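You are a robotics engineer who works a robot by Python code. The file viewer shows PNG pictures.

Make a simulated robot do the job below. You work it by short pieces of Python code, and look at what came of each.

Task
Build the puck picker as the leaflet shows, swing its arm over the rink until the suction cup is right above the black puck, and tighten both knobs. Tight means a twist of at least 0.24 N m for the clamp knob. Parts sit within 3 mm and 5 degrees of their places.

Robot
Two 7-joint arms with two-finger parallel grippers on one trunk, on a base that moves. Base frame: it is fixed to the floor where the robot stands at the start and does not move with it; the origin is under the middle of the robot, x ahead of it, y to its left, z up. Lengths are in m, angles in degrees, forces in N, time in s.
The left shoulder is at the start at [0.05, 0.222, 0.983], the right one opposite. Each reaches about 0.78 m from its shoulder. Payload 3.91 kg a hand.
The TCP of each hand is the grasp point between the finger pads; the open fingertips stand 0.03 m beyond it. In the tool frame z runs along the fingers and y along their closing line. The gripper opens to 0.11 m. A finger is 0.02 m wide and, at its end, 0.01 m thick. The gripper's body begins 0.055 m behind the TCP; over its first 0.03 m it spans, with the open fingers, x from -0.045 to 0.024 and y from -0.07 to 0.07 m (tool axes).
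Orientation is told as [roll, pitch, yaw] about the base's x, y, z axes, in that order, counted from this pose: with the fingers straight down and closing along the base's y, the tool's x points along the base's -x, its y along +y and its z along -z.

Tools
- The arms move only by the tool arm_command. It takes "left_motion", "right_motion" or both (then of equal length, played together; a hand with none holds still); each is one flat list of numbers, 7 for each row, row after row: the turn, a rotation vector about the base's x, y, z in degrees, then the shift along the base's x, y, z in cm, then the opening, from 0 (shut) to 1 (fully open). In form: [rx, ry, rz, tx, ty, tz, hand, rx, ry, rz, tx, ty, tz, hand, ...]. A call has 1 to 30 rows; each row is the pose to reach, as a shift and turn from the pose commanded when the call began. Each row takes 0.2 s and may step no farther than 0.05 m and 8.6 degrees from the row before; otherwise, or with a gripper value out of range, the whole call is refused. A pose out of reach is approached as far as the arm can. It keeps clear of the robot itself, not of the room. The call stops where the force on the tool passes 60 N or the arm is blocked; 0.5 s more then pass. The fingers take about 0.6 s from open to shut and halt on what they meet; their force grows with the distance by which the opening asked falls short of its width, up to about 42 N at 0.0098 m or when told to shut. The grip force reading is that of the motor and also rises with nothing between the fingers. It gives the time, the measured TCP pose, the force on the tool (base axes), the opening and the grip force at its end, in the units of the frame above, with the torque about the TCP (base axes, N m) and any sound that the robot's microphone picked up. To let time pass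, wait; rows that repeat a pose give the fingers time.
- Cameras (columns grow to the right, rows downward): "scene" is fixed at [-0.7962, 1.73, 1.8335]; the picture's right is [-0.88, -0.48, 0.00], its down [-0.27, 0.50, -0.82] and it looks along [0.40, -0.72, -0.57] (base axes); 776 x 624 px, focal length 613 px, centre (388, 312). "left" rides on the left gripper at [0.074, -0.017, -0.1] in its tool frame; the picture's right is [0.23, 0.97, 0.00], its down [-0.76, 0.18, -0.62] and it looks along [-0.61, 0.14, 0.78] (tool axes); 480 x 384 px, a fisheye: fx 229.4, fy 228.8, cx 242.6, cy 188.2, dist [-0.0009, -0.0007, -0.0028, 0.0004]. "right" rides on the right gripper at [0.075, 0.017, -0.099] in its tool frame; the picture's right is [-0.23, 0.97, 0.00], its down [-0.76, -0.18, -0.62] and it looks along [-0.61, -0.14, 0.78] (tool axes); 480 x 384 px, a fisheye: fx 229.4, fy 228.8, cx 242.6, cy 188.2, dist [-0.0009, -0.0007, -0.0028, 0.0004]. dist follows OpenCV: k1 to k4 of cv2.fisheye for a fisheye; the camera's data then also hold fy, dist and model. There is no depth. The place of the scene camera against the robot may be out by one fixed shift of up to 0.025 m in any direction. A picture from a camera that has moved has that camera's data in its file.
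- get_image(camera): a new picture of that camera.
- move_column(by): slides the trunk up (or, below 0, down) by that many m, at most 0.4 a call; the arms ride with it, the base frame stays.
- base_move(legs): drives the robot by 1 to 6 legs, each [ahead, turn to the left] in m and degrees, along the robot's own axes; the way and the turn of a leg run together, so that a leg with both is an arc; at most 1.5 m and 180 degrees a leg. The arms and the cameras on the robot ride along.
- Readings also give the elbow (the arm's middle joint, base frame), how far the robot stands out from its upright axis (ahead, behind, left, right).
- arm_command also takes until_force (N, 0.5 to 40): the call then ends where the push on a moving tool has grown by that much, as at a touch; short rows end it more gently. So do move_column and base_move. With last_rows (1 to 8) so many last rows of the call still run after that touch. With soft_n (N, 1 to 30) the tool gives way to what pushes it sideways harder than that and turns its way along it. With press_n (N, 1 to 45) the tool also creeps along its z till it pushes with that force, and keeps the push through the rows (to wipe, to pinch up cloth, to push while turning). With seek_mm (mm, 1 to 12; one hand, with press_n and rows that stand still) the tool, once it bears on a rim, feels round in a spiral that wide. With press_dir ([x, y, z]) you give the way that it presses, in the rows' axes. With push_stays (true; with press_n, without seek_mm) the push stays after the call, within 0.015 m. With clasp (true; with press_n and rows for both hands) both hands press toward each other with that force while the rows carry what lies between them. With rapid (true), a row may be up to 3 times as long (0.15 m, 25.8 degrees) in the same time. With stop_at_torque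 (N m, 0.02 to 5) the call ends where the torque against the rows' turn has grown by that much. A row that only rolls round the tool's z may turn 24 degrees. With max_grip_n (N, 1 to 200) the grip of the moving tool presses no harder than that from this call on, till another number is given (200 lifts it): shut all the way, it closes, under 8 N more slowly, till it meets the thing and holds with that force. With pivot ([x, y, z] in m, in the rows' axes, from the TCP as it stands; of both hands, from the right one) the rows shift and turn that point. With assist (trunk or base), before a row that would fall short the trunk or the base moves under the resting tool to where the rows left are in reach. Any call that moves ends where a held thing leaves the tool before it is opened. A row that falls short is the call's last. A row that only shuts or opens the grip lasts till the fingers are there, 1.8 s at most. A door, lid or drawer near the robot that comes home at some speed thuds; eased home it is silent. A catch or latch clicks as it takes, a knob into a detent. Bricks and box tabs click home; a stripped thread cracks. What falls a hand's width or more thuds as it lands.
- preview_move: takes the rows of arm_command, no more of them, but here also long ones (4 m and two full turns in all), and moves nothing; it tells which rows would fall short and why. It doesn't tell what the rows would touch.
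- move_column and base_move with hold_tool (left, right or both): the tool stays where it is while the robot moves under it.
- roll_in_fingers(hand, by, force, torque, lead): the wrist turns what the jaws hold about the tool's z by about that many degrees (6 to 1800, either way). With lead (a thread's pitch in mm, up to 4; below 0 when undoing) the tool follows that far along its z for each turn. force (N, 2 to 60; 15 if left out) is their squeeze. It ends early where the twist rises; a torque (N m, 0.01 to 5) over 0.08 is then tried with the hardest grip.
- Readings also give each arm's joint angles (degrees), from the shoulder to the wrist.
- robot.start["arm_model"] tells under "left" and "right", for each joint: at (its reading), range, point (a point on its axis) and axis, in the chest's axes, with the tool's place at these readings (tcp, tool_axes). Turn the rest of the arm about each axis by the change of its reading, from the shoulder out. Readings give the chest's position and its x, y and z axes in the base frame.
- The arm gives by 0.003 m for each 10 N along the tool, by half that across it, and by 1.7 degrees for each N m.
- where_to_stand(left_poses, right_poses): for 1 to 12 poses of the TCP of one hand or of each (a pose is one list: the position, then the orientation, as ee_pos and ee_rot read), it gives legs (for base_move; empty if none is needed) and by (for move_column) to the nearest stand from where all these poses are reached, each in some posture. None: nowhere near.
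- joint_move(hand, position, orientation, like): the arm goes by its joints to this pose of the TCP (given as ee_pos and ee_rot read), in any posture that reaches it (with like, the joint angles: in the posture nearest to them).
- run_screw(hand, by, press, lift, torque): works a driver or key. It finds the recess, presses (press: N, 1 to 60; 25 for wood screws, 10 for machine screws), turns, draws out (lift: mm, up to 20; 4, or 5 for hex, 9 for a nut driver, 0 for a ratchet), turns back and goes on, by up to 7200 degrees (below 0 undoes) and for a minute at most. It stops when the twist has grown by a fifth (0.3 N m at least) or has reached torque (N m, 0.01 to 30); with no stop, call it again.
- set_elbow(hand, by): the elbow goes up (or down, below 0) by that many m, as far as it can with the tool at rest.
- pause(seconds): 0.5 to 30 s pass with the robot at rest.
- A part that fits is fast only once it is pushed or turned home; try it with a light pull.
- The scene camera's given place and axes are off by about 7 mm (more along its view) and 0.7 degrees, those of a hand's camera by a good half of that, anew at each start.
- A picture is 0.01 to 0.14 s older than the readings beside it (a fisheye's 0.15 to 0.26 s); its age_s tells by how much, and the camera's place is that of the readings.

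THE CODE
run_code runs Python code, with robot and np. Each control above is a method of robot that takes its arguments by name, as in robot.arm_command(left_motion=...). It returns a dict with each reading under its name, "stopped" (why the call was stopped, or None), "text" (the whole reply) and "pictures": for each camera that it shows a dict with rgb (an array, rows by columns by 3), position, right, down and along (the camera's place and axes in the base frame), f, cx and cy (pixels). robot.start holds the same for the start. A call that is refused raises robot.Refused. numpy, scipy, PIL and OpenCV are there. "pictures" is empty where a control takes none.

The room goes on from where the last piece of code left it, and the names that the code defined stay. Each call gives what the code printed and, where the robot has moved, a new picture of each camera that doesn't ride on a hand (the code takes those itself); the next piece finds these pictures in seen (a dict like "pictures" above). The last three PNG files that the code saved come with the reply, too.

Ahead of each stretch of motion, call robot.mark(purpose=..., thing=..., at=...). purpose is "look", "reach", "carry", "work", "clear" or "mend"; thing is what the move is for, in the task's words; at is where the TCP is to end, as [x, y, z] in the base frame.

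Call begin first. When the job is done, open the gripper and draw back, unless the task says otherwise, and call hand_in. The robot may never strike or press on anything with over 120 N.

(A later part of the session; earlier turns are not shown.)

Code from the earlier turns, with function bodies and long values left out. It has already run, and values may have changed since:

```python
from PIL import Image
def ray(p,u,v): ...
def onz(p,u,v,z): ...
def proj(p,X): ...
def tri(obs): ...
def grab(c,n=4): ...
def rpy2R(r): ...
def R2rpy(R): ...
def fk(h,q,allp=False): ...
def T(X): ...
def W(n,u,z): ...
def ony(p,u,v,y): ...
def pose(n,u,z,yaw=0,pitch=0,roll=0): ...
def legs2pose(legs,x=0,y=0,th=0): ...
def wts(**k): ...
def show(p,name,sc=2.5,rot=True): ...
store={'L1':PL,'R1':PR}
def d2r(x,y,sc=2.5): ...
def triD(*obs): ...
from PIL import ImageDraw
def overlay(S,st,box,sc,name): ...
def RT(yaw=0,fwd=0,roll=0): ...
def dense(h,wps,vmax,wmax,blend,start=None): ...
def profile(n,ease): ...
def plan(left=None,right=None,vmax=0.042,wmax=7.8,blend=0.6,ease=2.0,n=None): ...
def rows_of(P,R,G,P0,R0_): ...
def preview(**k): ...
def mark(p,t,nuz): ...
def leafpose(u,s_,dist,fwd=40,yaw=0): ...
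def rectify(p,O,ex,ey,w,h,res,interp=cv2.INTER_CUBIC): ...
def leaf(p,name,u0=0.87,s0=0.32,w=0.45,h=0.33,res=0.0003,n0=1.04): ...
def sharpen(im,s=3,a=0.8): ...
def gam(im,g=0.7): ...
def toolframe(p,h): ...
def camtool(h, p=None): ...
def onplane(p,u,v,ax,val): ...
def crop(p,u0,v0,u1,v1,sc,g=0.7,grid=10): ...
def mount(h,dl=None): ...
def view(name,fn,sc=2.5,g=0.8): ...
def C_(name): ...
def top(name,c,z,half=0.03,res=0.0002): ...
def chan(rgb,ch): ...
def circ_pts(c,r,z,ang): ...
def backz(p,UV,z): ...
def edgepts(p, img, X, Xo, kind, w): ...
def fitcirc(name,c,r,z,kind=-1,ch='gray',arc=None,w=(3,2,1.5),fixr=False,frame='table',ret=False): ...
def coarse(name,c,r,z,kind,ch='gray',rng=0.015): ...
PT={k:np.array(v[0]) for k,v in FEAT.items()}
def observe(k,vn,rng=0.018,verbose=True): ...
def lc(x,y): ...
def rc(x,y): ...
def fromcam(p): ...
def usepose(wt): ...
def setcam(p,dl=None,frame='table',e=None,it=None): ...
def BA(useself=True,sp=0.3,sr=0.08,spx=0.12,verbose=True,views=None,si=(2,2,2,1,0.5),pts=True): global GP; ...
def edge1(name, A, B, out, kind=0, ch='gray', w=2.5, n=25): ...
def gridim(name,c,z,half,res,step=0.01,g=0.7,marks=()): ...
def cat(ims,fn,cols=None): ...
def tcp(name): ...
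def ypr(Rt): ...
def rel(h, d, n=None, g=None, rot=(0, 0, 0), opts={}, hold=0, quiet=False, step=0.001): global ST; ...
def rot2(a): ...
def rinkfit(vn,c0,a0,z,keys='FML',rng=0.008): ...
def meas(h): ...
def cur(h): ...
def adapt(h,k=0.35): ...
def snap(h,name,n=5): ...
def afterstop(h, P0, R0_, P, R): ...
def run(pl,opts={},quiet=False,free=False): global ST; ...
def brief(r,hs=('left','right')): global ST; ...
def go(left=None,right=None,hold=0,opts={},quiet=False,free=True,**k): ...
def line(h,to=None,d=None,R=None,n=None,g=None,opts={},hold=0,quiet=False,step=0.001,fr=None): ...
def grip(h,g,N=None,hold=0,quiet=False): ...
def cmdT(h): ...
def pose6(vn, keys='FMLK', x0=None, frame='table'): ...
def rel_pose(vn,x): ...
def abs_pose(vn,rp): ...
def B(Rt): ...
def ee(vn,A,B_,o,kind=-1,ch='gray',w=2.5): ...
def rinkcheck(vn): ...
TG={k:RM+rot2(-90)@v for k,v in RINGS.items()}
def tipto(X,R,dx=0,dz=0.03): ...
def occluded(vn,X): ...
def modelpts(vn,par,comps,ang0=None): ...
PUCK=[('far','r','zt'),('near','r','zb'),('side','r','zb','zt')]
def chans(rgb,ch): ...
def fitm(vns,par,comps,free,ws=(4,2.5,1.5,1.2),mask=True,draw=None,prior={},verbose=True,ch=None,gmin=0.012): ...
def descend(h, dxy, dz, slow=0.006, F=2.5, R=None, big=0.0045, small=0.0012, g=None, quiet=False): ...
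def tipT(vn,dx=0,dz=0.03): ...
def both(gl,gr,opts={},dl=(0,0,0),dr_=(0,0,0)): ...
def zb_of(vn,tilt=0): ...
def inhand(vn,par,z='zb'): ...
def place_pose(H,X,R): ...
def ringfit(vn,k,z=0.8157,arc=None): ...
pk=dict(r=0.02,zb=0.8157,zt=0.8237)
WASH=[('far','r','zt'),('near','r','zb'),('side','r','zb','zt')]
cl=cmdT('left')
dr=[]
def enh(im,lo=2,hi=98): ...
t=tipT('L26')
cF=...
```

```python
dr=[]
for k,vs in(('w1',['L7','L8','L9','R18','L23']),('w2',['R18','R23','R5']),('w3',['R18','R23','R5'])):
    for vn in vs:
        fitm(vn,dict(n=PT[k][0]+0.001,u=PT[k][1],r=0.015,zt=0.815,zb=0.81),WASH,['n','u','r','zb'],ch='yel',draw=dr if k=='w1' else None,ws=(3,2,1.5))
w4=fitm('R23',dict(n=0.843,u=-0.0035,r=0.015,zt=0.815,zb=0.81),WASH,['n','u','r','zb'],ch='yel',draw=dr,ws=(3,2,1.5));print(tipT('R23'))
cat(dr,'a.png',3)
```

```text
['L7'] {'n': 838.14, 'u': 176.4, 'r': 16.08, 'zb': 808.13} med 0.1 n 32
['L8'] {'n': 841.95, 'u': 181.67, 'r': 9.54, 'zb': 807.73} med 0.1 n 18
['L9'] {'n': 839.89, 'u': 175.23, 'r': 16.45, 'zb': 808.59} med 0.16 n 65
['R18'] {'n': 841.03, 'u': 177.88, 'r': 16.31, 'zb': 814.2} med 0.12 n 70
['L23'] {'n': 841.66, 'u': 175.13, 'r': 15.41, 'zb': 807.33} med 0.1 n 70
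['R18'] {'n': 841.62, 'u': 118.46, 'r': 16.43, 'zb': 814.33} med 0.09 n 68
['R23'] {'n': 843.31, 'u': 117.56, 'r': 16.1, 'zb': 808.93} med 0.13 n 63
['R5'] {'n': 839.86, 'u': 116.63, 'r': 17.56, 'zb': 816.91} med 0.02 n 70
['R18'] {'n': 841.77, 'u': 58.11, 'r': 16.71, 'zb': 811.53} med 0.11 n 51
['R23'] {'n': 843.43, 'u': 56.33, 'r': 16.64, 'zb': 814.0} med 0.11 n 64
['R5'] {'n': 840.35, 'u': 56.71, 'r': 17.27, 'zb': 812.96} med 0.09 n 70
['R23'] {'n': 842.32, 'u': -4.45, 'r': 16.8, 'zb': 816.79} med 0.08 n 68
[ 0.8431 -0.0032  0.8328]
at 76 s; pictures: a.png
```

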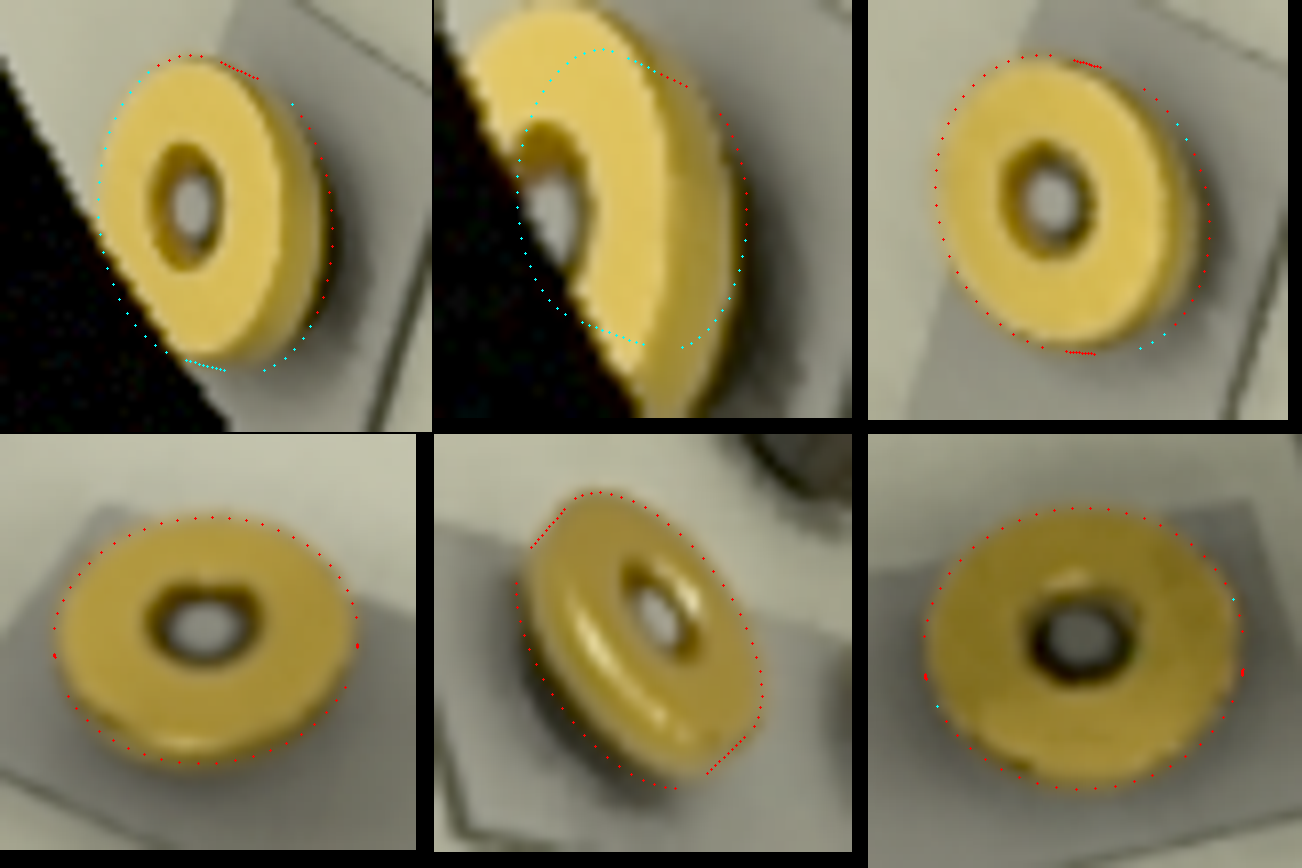

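```python
cl=cmdT('left')
mark('reach','the black puck',(0.8445,0.775,0.832))
r=go(left=[(cl+[0,0,0.045],RT(0),0.47),((0.80,0.64,0.90),RT(3),0.52),((0.8445,0.775,0.885),RT(5),0.52),((0.8445,0.775,0.855),RT(5),0.52)],vmax=0.038)
snap('left','L28');dr=[]
c=fitm('L28',dict(r=0.02,zb=0.7995,zt=0.8078,n=0.8445,u=0.775),PUCK,['n','u','r'],draw=dr);t=tipT('L28');print(t)
if np.hypot(c['n']-t[0],c['u']-t[1])<0.006:
    r=descend('left',(c['n']-t[0],c['u']-t[1]),cmdT('left')[2]-0.8318,slow=0.002)
    if not r['stopped']:
        r=grip('left',0,15)
        snap('left','L29');z0=zb_of('L29')-(T(meas('left')[0])[2]-0.831)
        a=fitm('L29',dict(r=0.02,zb=z0,zt=z0+0.0083,n=c['n'],u=c['u']),PUCK,['n','u','r'],draw=dr);HL=inhand('L29',a)
cat(dr,'a.png');view('L28','left.png')
```

```text
t 78.8 stopped: None
left nuz [842.3 774.3 855.1] rot [-0.2  0.   4.9] cmd [843.7 774.7 855. ] [-0.1  0.   5. ] F [-0.4 -0.8  0.3] M [ 0.02 -0.    0.01] gap 0.0572 0.0 q [ 100   82 -110  108  -92   80 -148]
['L28'] {'n': 846.75, 'u': 775.09, 'r': 20.07} med 0.11 n 69
[0.8435 0.7747 0.8245]
t 80.7 stopped: None
left nuz [846.3 776.2 831.2] rot [-0.1  0.   4.9] cmd [847.  775.2 831.8] [-0.1  0.   5. ] F [ 0.  -0.4 -0.3] M [ 0.   -0.01 -0.01] gap 0.0572 0.0 q [  98   80 -113  106  -93   75 -148]
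t 82.5 stopped: None
left nuz [846.3 776.3 831.4] rot [-0.2  0.   4.9] cmd [847.  775.2 831.8] [-0.1  0.   5. ] F [-0.   0.4 -0.6] M [-0.02 -0.02  0.01] gap 0.0401 12.8 q [  98   80 -113  106  -93   75 -148]
 > left_mean force [-0.22, 0.13, -0.13]
 > right_mean force [0.18, 0.0, 0.1]
['L29'] {'n': 844.62, 'u': 776.61, 'r': 19.95} med 0.11 n 52
in hand [ 1.67  0.04 30.63] axis [ 0.003  -0.0015 -1.    ]
at 83 s; pictures: scene, a.png, left.png
```

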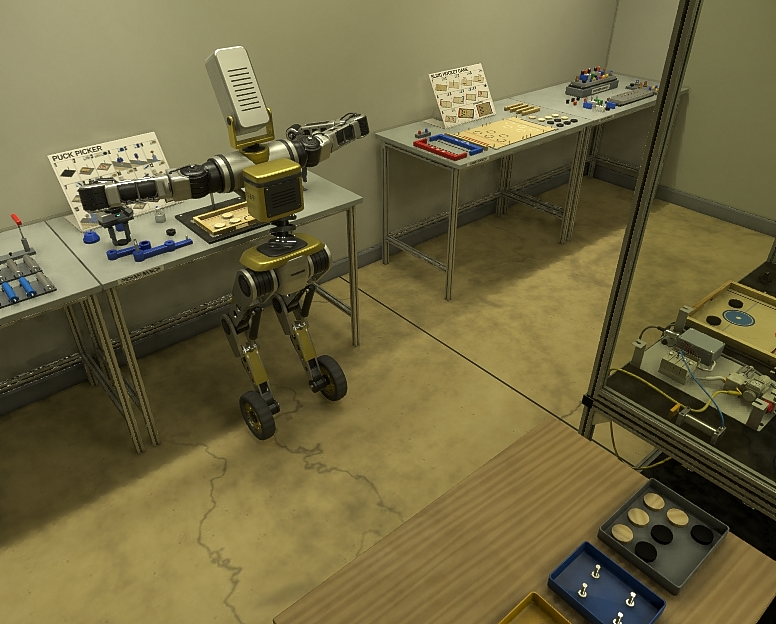

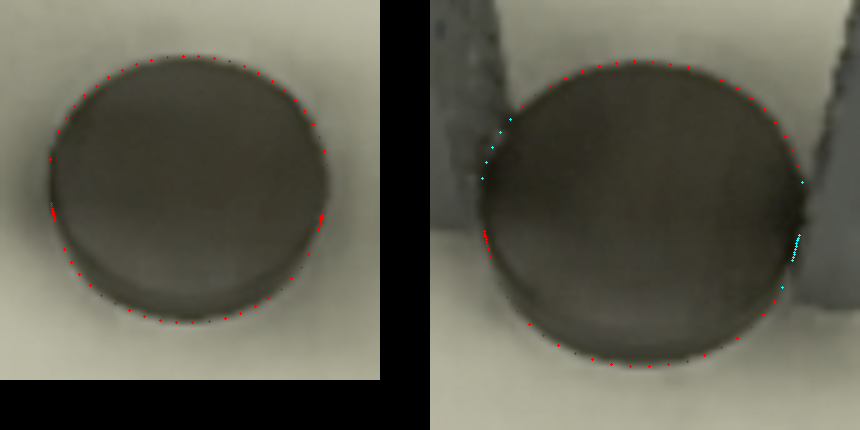

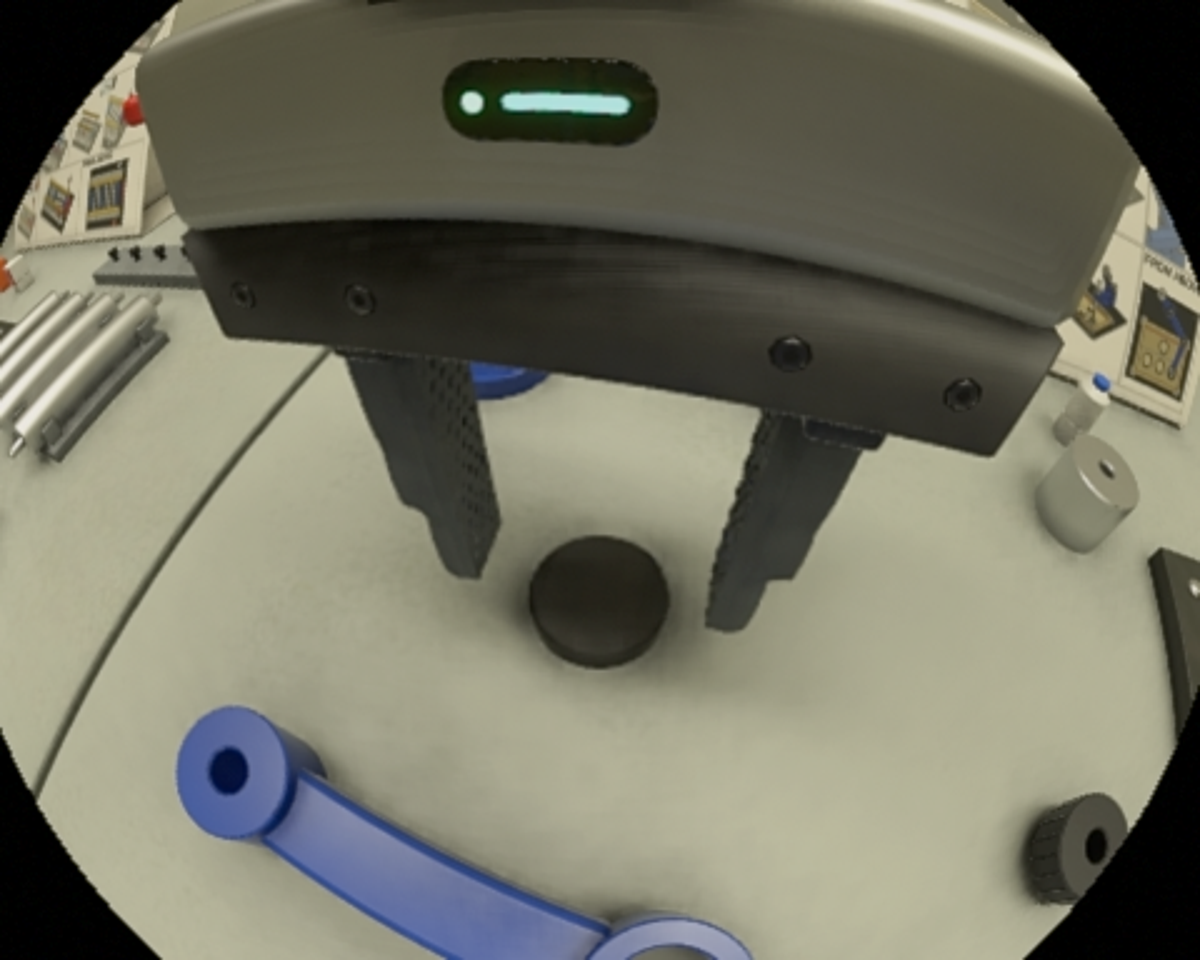

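```python
cl=cmdT('left');RL=RT(3,0);hl=place_pose(HL,(*TG['K'],0.827),RL)
lw=[(cl+[-0.002,0,0.055],None),((0.77,0.55,0.90),RL),((hl[0]+0.01,hl[1]+0.03,0.89),RL),(hl+[0,0,0.018],RL),(hl,RL)]
pv=preview(left=lw,vmax=0.038)
def ringfit(vn,k,z=0.8157,arc=None):
    p=C_(vn);c=TG[k].copy();img=chan(p['rgb'],'r');r=0.0223 if k!='K' else 0.0211
    if k=='K':
        for rr,kind in((0.0225,1),(0.0197,-1)):
            o=fitcirc(vn,c,rr,z,kind,'r',arc=arc,w=(5,2,1.5),fixr=True);print(vn,'ring K',rr,(o['c']*1000).round(1),o['n'],o['N'])
            if kind==1: res=o['c']
        return res
    o=fitcirc(vn,TG[k],r,z,'dark','r',arc=arc,w=(5,2,1.5),fixr=True);print(vn,'ring',k,(o['c']*1000).round(1),o['n'],o['N']);return o['c']
if 'every row' in pv['text']:
    mark('carry','the black puck',hl-[0,0,0.011])
    r=go(left=lw,vmax=0.038)
    snap('left','L30');cK=ringfit('L30','K',arc=[(115,245)]);ringfit('L30','M',arc=[(130,250)]);P,R=tcp('L30');print(P+R@HL[0],ypr(R));view('L30','left.png')
```

```text
preview 17 rows: every row is in reach
t 86.3 stopped: None
left nuz [705.6 322.3 858.9] rot [0.3 0.  3.1] cmd [704.7 322.1 858.1] [0.1 0.  3. ] F [-0.5  0.7  0.1] M [ 0.    0.   -0.01] gap 0.0401 12.6 q [  96    1 -103  118  -91   76  -60]
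L30 ring K 0.0225 [702.5 321.3] 29 33
L30 ring K 0.0197 [703.7 321.7] 33 33
L30 ring M [703.3 386.1] 26 31
[0.7041 0.3231 0.8282] [ 0.2843 -0.1489  3.217 ]
at 86 s; pictures: scene, left.png
```

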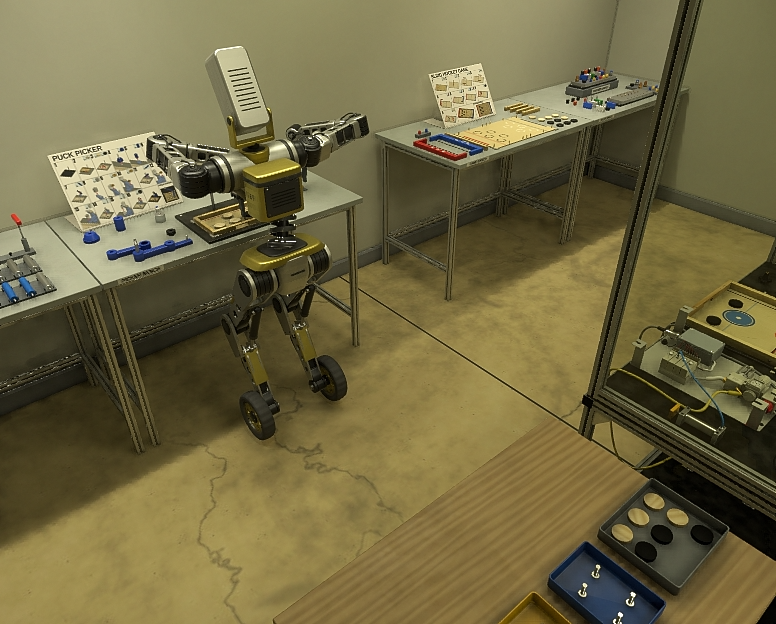

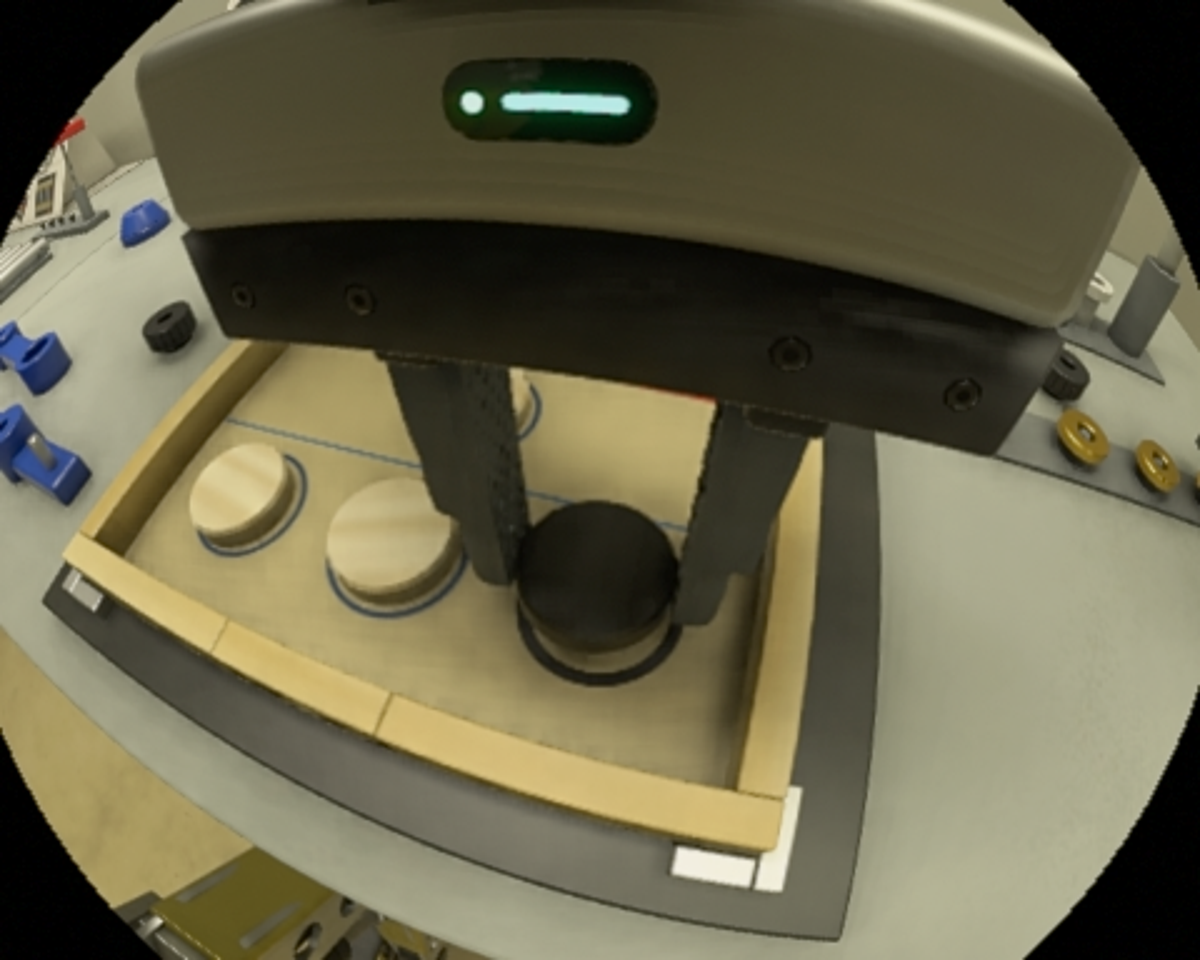

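```python
r=descend('left',(-0.001,-0.0016),0.015,slow=0.006)
snap('left','L31');P,R=tcp('L31');X=P+R@HL[0];print(X);ringfit('L31','K',X[2],arc=[(130,230)]);ringfit('L31','M',X[2],arc=[(130,250)])
dr=[]
FOOT=[('far2','r1','zt'),('near','r','zb'),('side','r','zb','zc'),('full','rh','zt'),('near','r','zc')]
ft=fitm(['L21','R2','L2','L23','L30'],dict(n=0.941,u=0.848,r=0.029,r1=0.017,zb=0.80,zc=0.809,zt=0.831,rh=0.0055),FOOT,['n','u','r','r1','zt','zc','rh'],draw=dr)
cat(dr,'a.png',3);dr=[]
POST=[('side','r','zb','zs'),('side','r2','zs','zt'),('near','r','zb')]
po=fitm(['R21','R5','R2','L2','L1','R10'],dict(n=0.878,u=0.387,r=0.005,r2=0.004,zb=0.812,zs=0.915,zt=0.935),POST,['n','u','r','r2'],draw=dr,ws=(2,1.5,1.2))
cat(dr,'b.png',3)
crop(store['R21'],40,170,100,330,8,0.8).rotate(180).save('c.png')
```

```text
t 87.9 stopped: stopped in row 6 (left hand): the force on the tool changed by as much as was asked; the commanded pose now lies on the row's line, as far along as th
left nuz [703.1 320.3 847.6] rot [ 0.1 -0.1  3.2] cmd [703.7 320.5 847.6] [0.1 0.  3. ] F [-0.1  0.6  0.8] M [0. 0. 0.] gap 0.0401 12.0 q [  95    0 -104  118  -92   75  -59]
[0.7032 0.3205 0.8162]
L31 ring K 0.0225 [703.7 320.5] 26 26
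L31 ring K 0.0197 [702.8 320.6] 22 26
L31 ring M [704.7 385. ] 26 31
['L21', 'R2', 'L2', 'L23', 'L30'] {'n': 943.23, 'u': 854.09, 'r': 28.37, 'r1': 18.44, 'zt': 829.25, 'zc': 801.0, 'rh': 5.57} med 0.26 n 348
['R21', 'R5', 'R2', 'L2', 'L1', 'R10'] {'n': 880.4, 'u': 387.34, 'r': 5.71, 'r2': 2.39} med 0.21 n 302
at 88 s; pictures: scene, a.png, b.png, c.png
```

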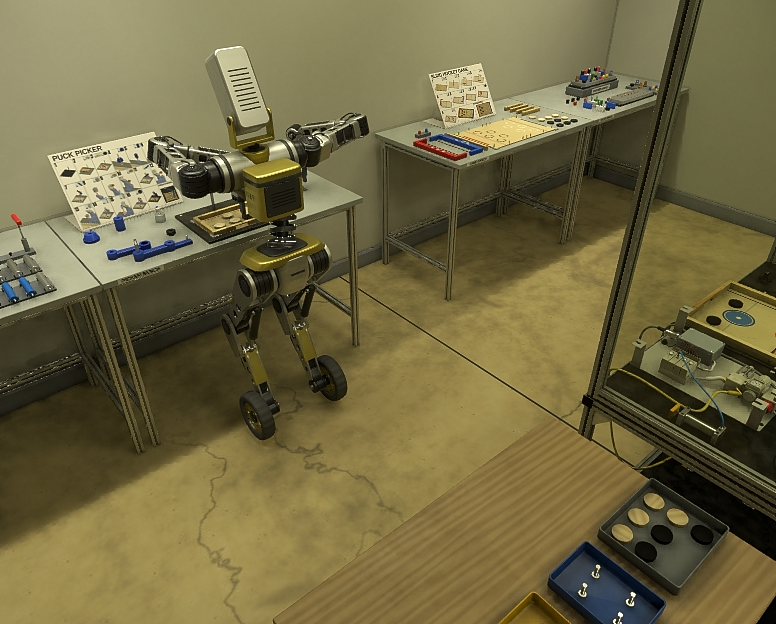

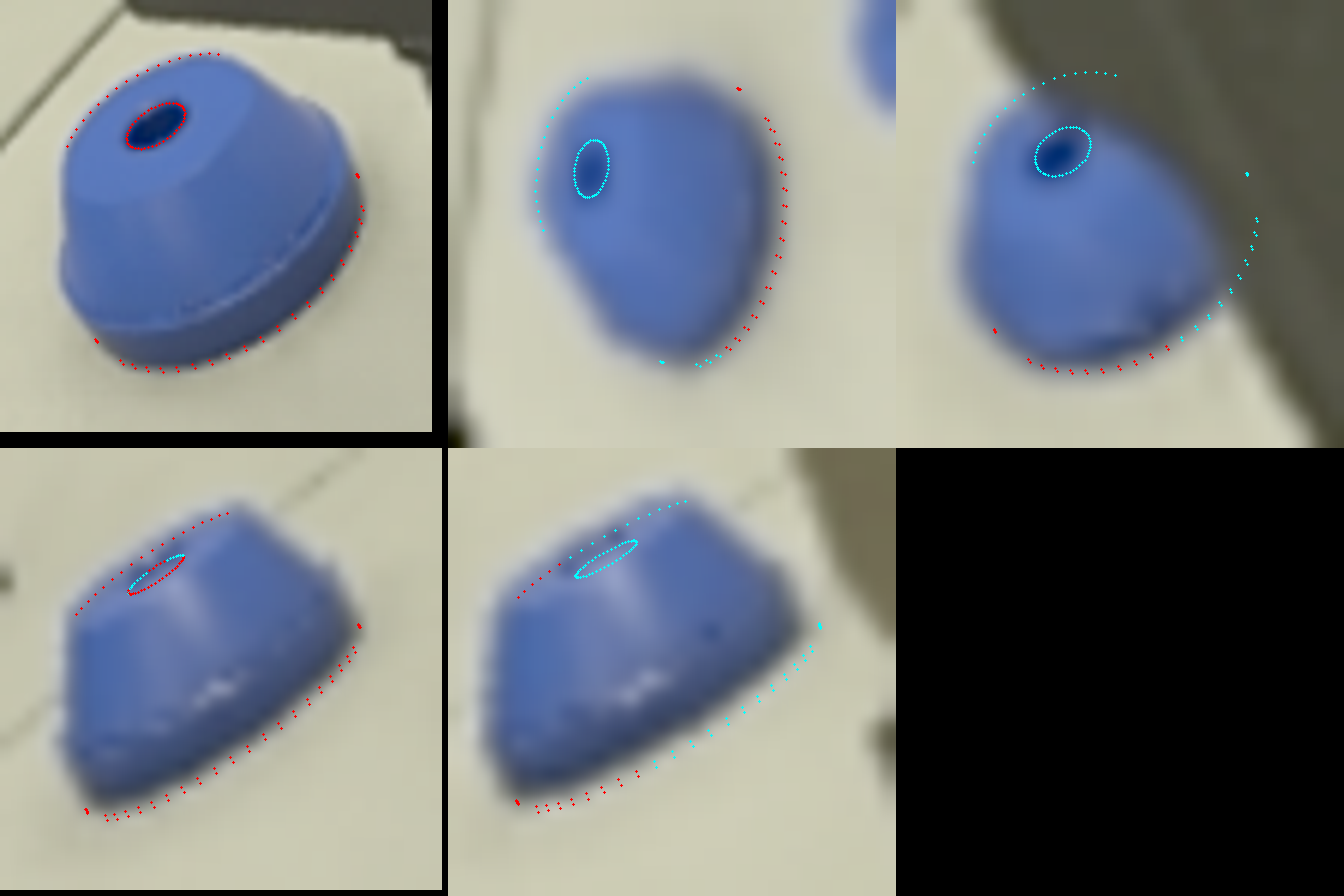

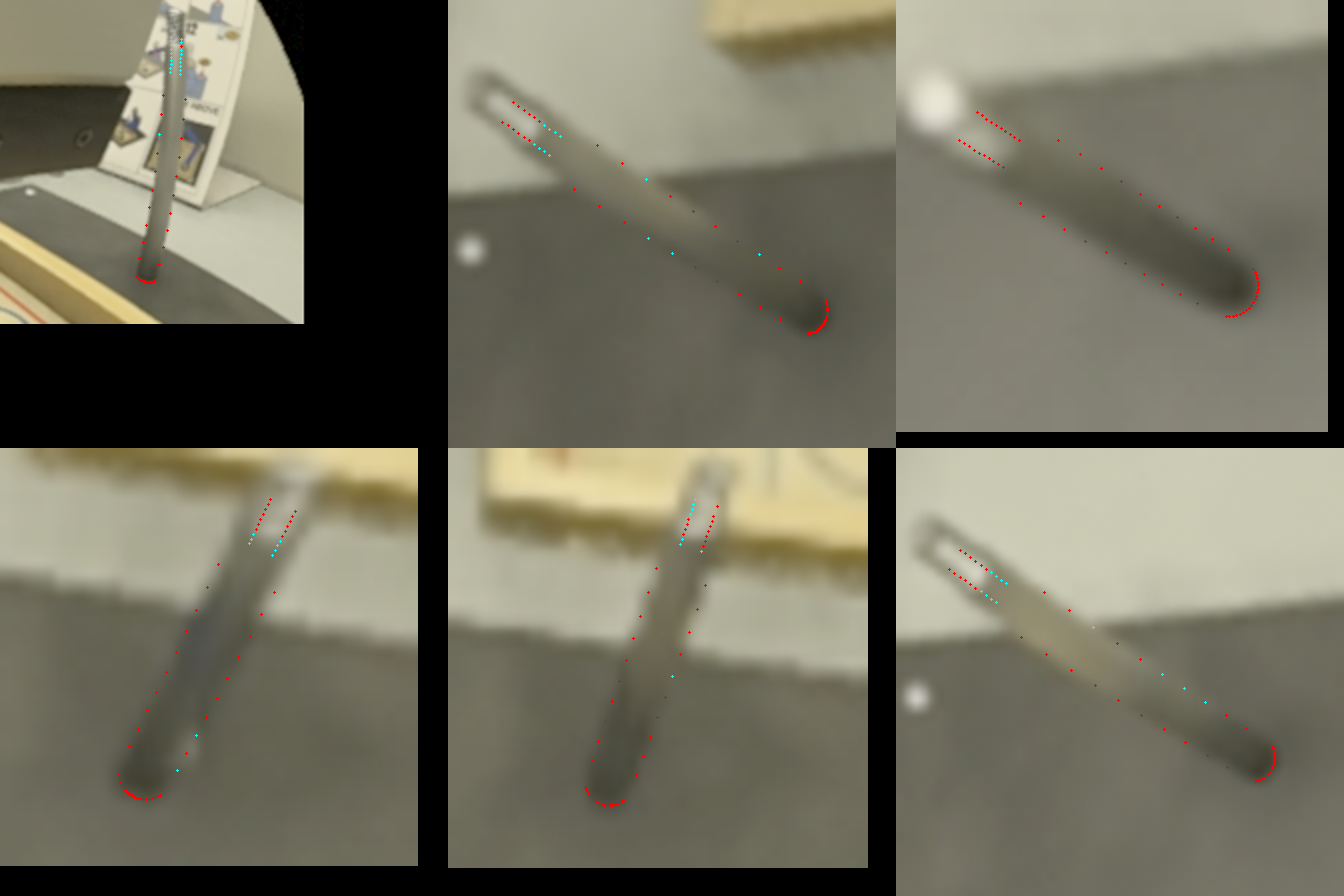

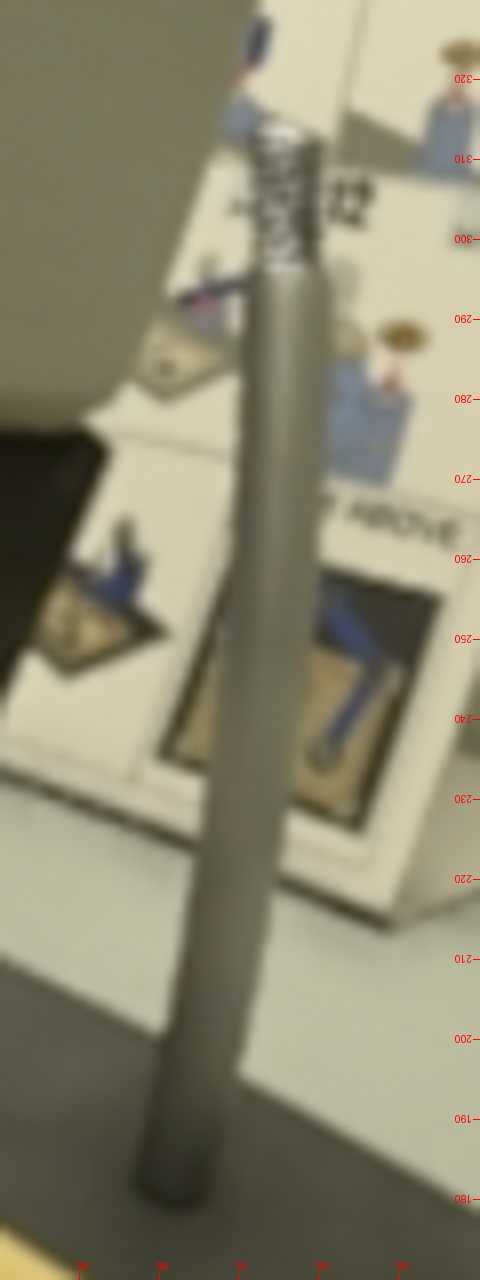

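```python
def sideim(vn,c,z0,z1,hw=0.02,res=0.0002,g=0.7,lines=(),step=0.01):
    p=C_(vn);d=np.array(c[:2])-p['position'][:2];d/=np.linalg.norm(d);ex=np.array([d[1],-d[0],0])
    im=Image.fromarray(gam(rectify(p,np.array([c[0],c[1],z1])-ex*hw,ex,np.array([0,0,-1.]),2*hw,z1-z0,res),g));dd=ImageDraw.Draw(im)
    for z in np.arange(np.ceil(z0/step),z1/step)*step:
        y=(z1-z)/res;dd.line((0,y,8,y),fill='red');dd.text((10,y-5),'%d'%round(z*1000),fill='red')
    for x in np.arange(-np.floor(hw/0.005),hw/0.005)*0.005: dd.line(((x+hw)/res,0,(x+hw)/res,12 if abs(x)<1e-6 else 5),fill='red')
    for x in lines:
        for y in range(0,im.height,12): dd.line(((x+hw)/res,y,(x+hw)/res,y+3),fill='red')
    dd.text((2,im.height-12),vn+' az%.0f'%np.degrees(np.arctan2(d[1],d[0])),fill='red');return im
POSTC=np.array([0.8803,0.3872])
ims=[sideim('R21',POSTC,0.79,0.96,lines=(-0.005,0.005)),sideim('R22',POSTC,0.79,0.96,lines=(-0.005,0.005)),sideim('R10',POSTC,0.79,0.96),sideim('L21',(0.943,0.854),0.79,0.96,0.04),sideim('R2',(0.963,0.737),0.79,0.96,0.03),sideim('L28',(0.935,0.588),0.79,0.96,0.03)]
o=Image.new('RGB',(sum(i.width for i in ims),ims[0].height));x=0
for i in ims:o.paste(i,(x,0));x+=i.width
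o.save('a.png')
def hcat(ims,fn):
    o=Image.new('RGB',(sum(i.width for i in ims),max(i.height for i in ims)));x=0
    for i in ims:o.paste(i,(x,0));x+=i.width
    o.save(fn)
hcat([crop(store['R18'],0,110,140,270,6,0.8).rotate(180),crop(store['R5'],370,100,480,270,6,0.6).rotate(180)],'b.png')
```

```text
at 88 s; pictures: a.png, b.png
```

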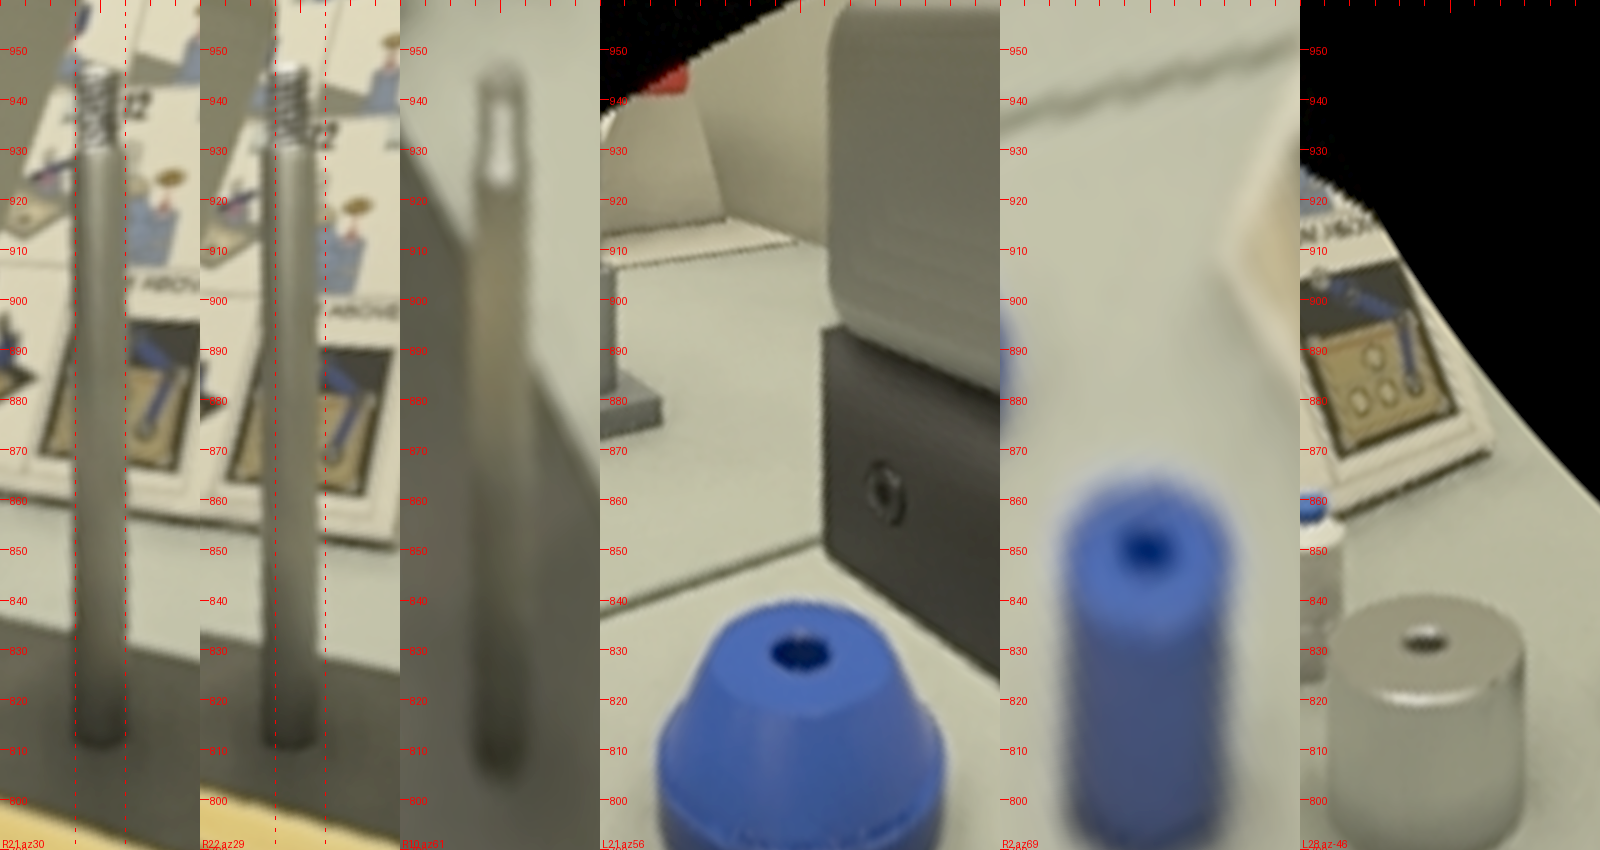

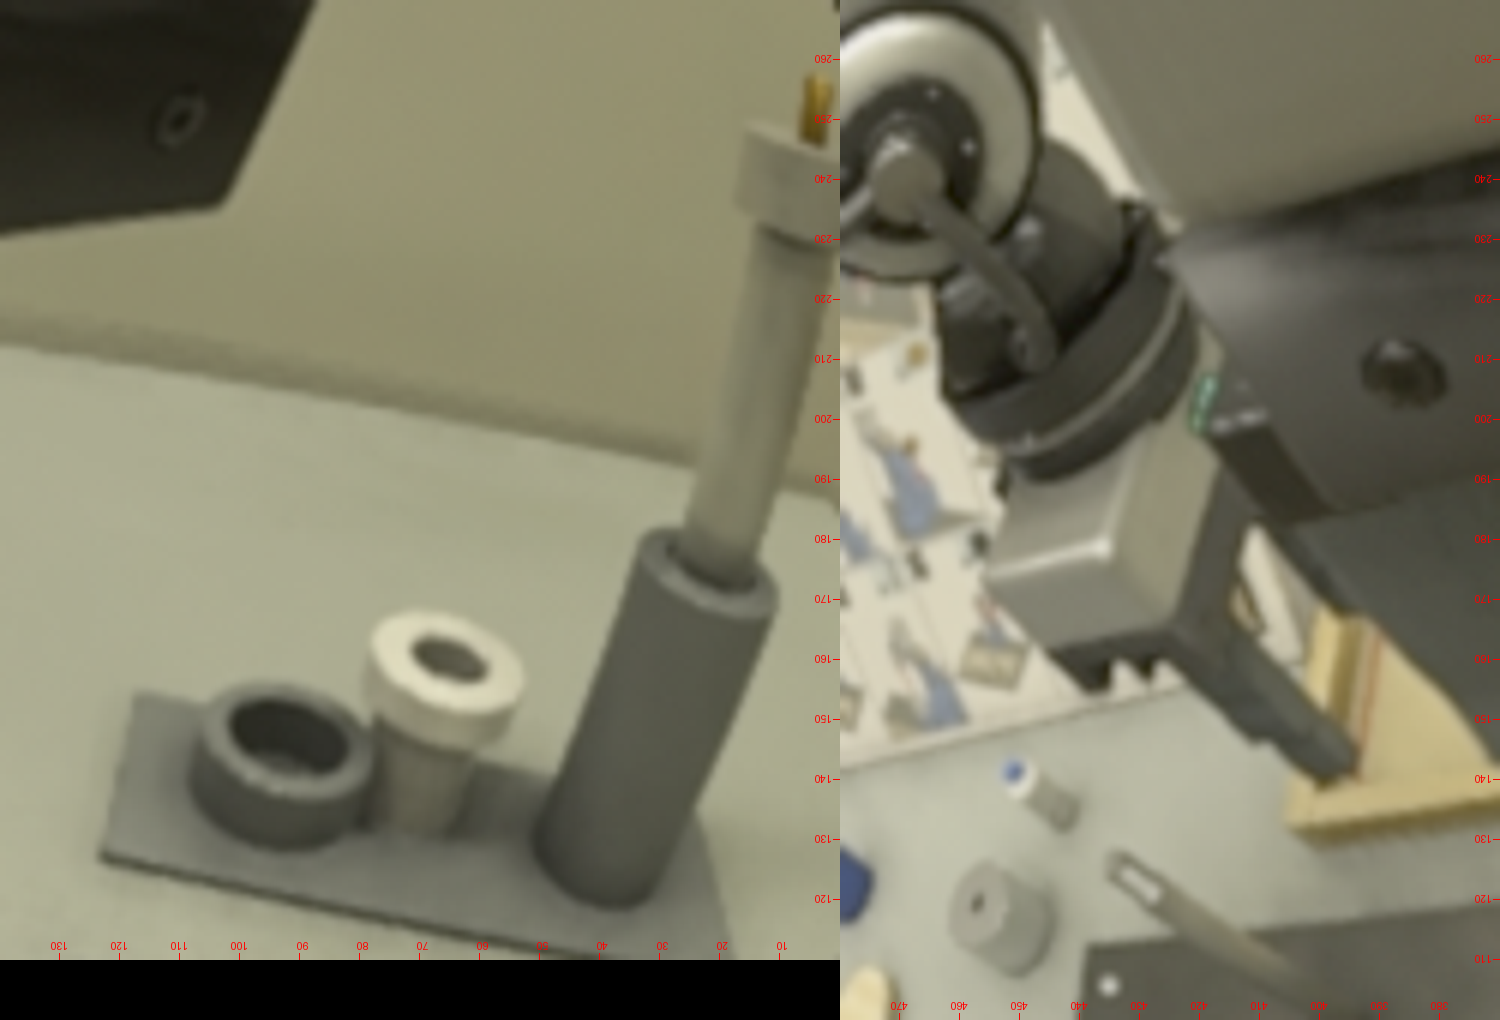

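```python
Rf=RT(28,38);FT=np.array([0.942,0.853])
def corner_to(X,R,ahead=0.0015):
    f=T(R@[-1,0,0]);f[2]=0;f/=np.linalg.norm(f)
    return np.array(X)-f*ahead-T(R@[0.0095,0,0.030])
hf=corner_to((*FT,0.826),Rf);cl=cmdT('left');print(hf)
lw=[(cl+[0,0,0.045],None,0.47),((0.77,0.52,0.91),RT(10,8),0.6),((0.87,0.77,0.925),RT(25,33),0.7),(hf+[-0.005,0,0.03],Rf,0.7),(hf,Rf,0.7)]
pv=preview(left=lw+[(hf-[0,0,0.026],Rf)])
if 'every row' in pv['text']:
    mark('clear','the black puck',cl+[0,0,0.04]);grip('left',0.455,quiet=True)
    snap('left','L32');cK=ringfit('L32','K',0.8162,arc=[(110,250)])
    mark('reach','the blue foot',hf-[0,0,0.026])
    r=go(left=lw,vmax=0.04)
    snap('left','L33');view('L33','left.png');dr=[]
    FOOT=[('far2','r1','zt'),('near','r','zb'),('side','r','zb','zc'),('full','rh','zt')]
    ft=fitm('L33',dict(n=FT[0],u=FT[1],r=0.028,r1=0.018,zb=0.80,zc=0.808,zt=0.830,rh=0.0057),FOOT,['n','u','r','r1','rh'],draw=dr,ws=(6,3,2,1.2))
    P,R=tcp('L33');print(P+R@[0.0095,0,0.03],ypr(R),T(meas('left')[0])-P)
    cat(dr+[enh(gridim('L32',(0.7032,0.3205),0.8162,0.03,0.00013,marks=[(0.7032,0.3205,0.02)]))],'a.png')
```

```text
[0.931  0.8471 0.8555]
preview 18 rows: every row is in reach
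L32 ring K 0.0225 [703.6 320.4] 32 36
L32 ring K 0.0197 [705.8 321.6] 15 36
t 92.7 stopped: None
left nuz [931.  849.5 854.9] rot [  0.1 -37.9  27.7] cmd [931.  848.  855.3] [  0.  -38.   27.9] F [-1.   0.3  0.6] M [ 0.03 -0.03 -0.03] gap 0.0768 0.1 q [  95   84 -113  107 -132   54 -111]
['L33'] {'n': 940.67, 'u': 851.39, 'r': 27.23, 'r1': 17.96, 'rh': 5.3} med 0.21 n 93
[0.9401 0.8541 0.8263] [ -0.0217 -37.9372  27.657 ] [ 0.0006  0.0004 -0.0009]
at 93 s; pictures: scene, left.png, a.png
```

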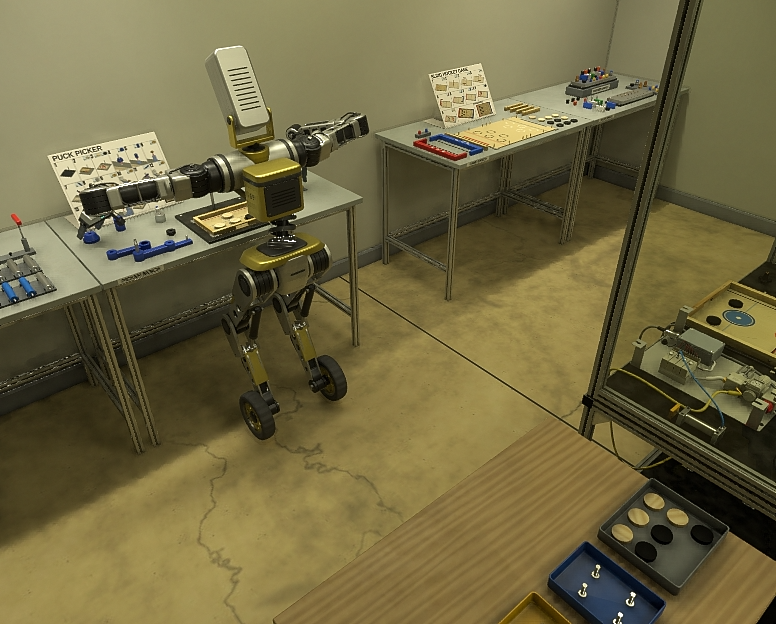

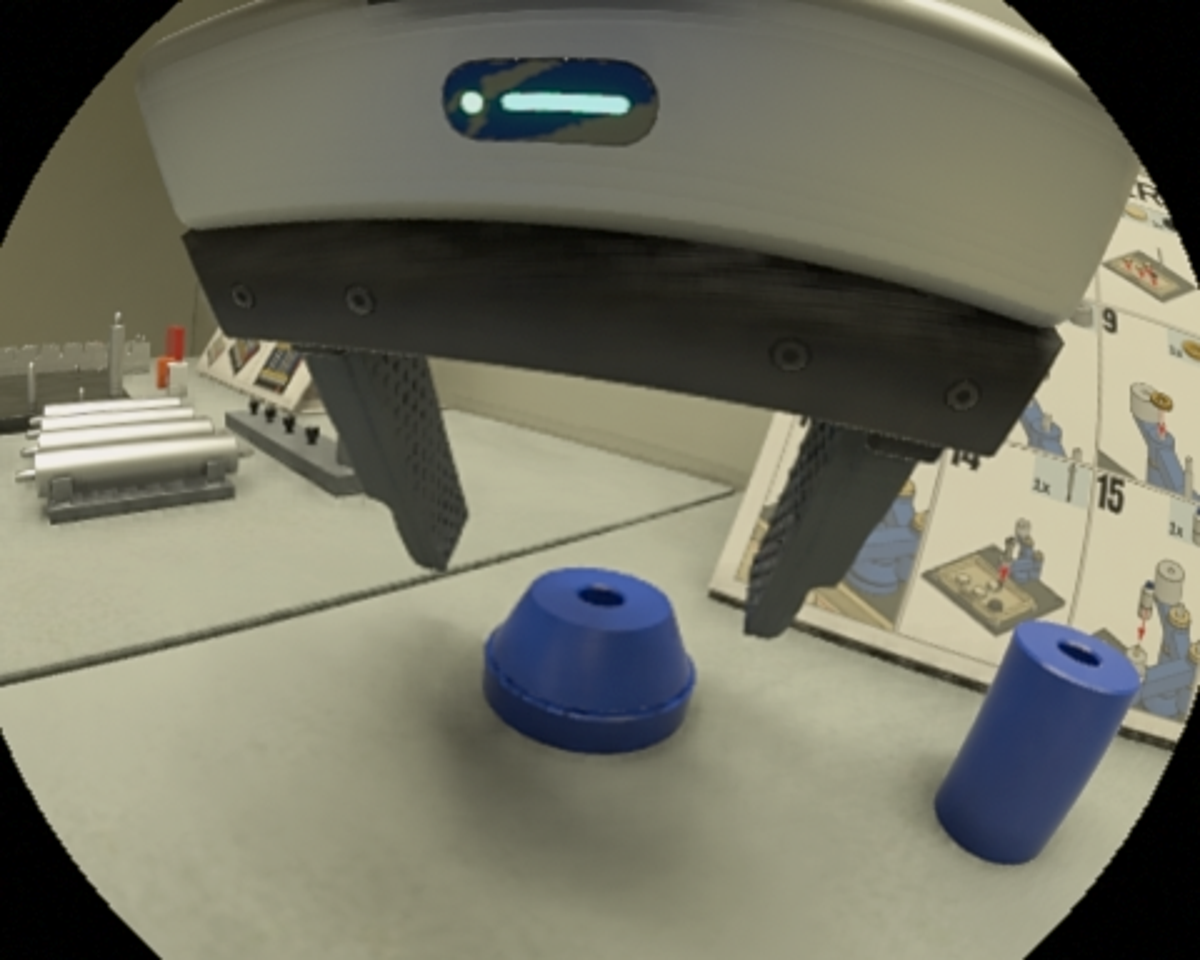

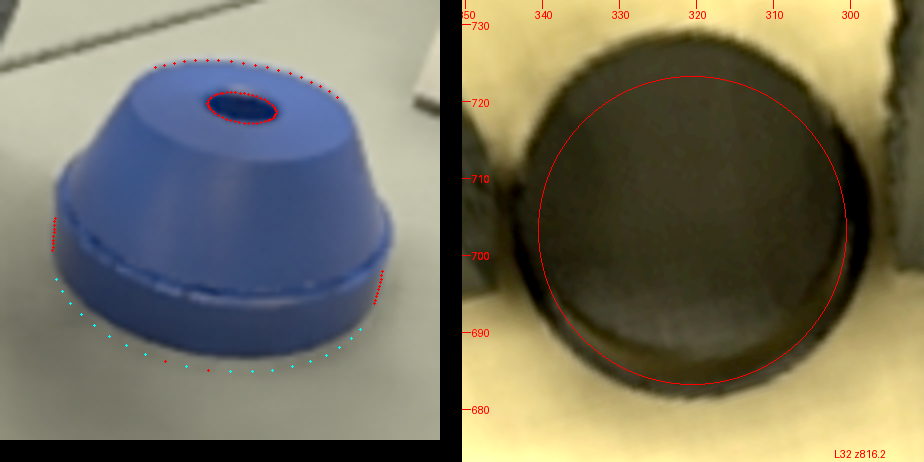

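```python
dr=[]
f0=dict(n=0.944,u=0.8535,r=0.028,r1=0.018,zb=0.80,zc=0.81,zt=0.829,rh=0.0055)
ft=fitm('L33',f0,FOOT,['n','u','r','r1','rh','zt'],draw=dr,ws=(4,3,2,1.2))
ft2=fitm(['L33','L21'],ft,FOOT,['n','u','r','r1','rh','zt','zb'],draw=dr,ws=(3,2,1.2))
SLV=[('far','r','zt'),('near','r','zb'),('side','r','zb','zt'),('full','rh','zt')]
sl=fitm(['L33'],dict(n=0.964,u=0.738,r=0.016,zb=0.8,zt=0.85,rh=0.0055),SLV,['n','u','r','zt','rh'],draw=dr,ws=(6,3,2,1.2))
cat(dr,'a.png')
```

```text
['L33'] {'n': 943.79, 'u': 853.43, 'r': 28.03, 'r1': 18.45, 'rh': 5.47, 'zt': 828.27} med 0.19 n 112
['L33', 'L21'] {'n': 942.95, 'u': 852.96, 'r': 27.89, 'r1': 18.15, 'rh': 5.4, 'zt': 828.95, 'zb': 800.74} med 0.29 n 219
['L33'] {'n': 964.03, 'u': 739.01, 'r': 17.45, 'zt': 848.18, 'rh': 5.09} med 0.13 n 114
at 93 s; pictures: a.png
```

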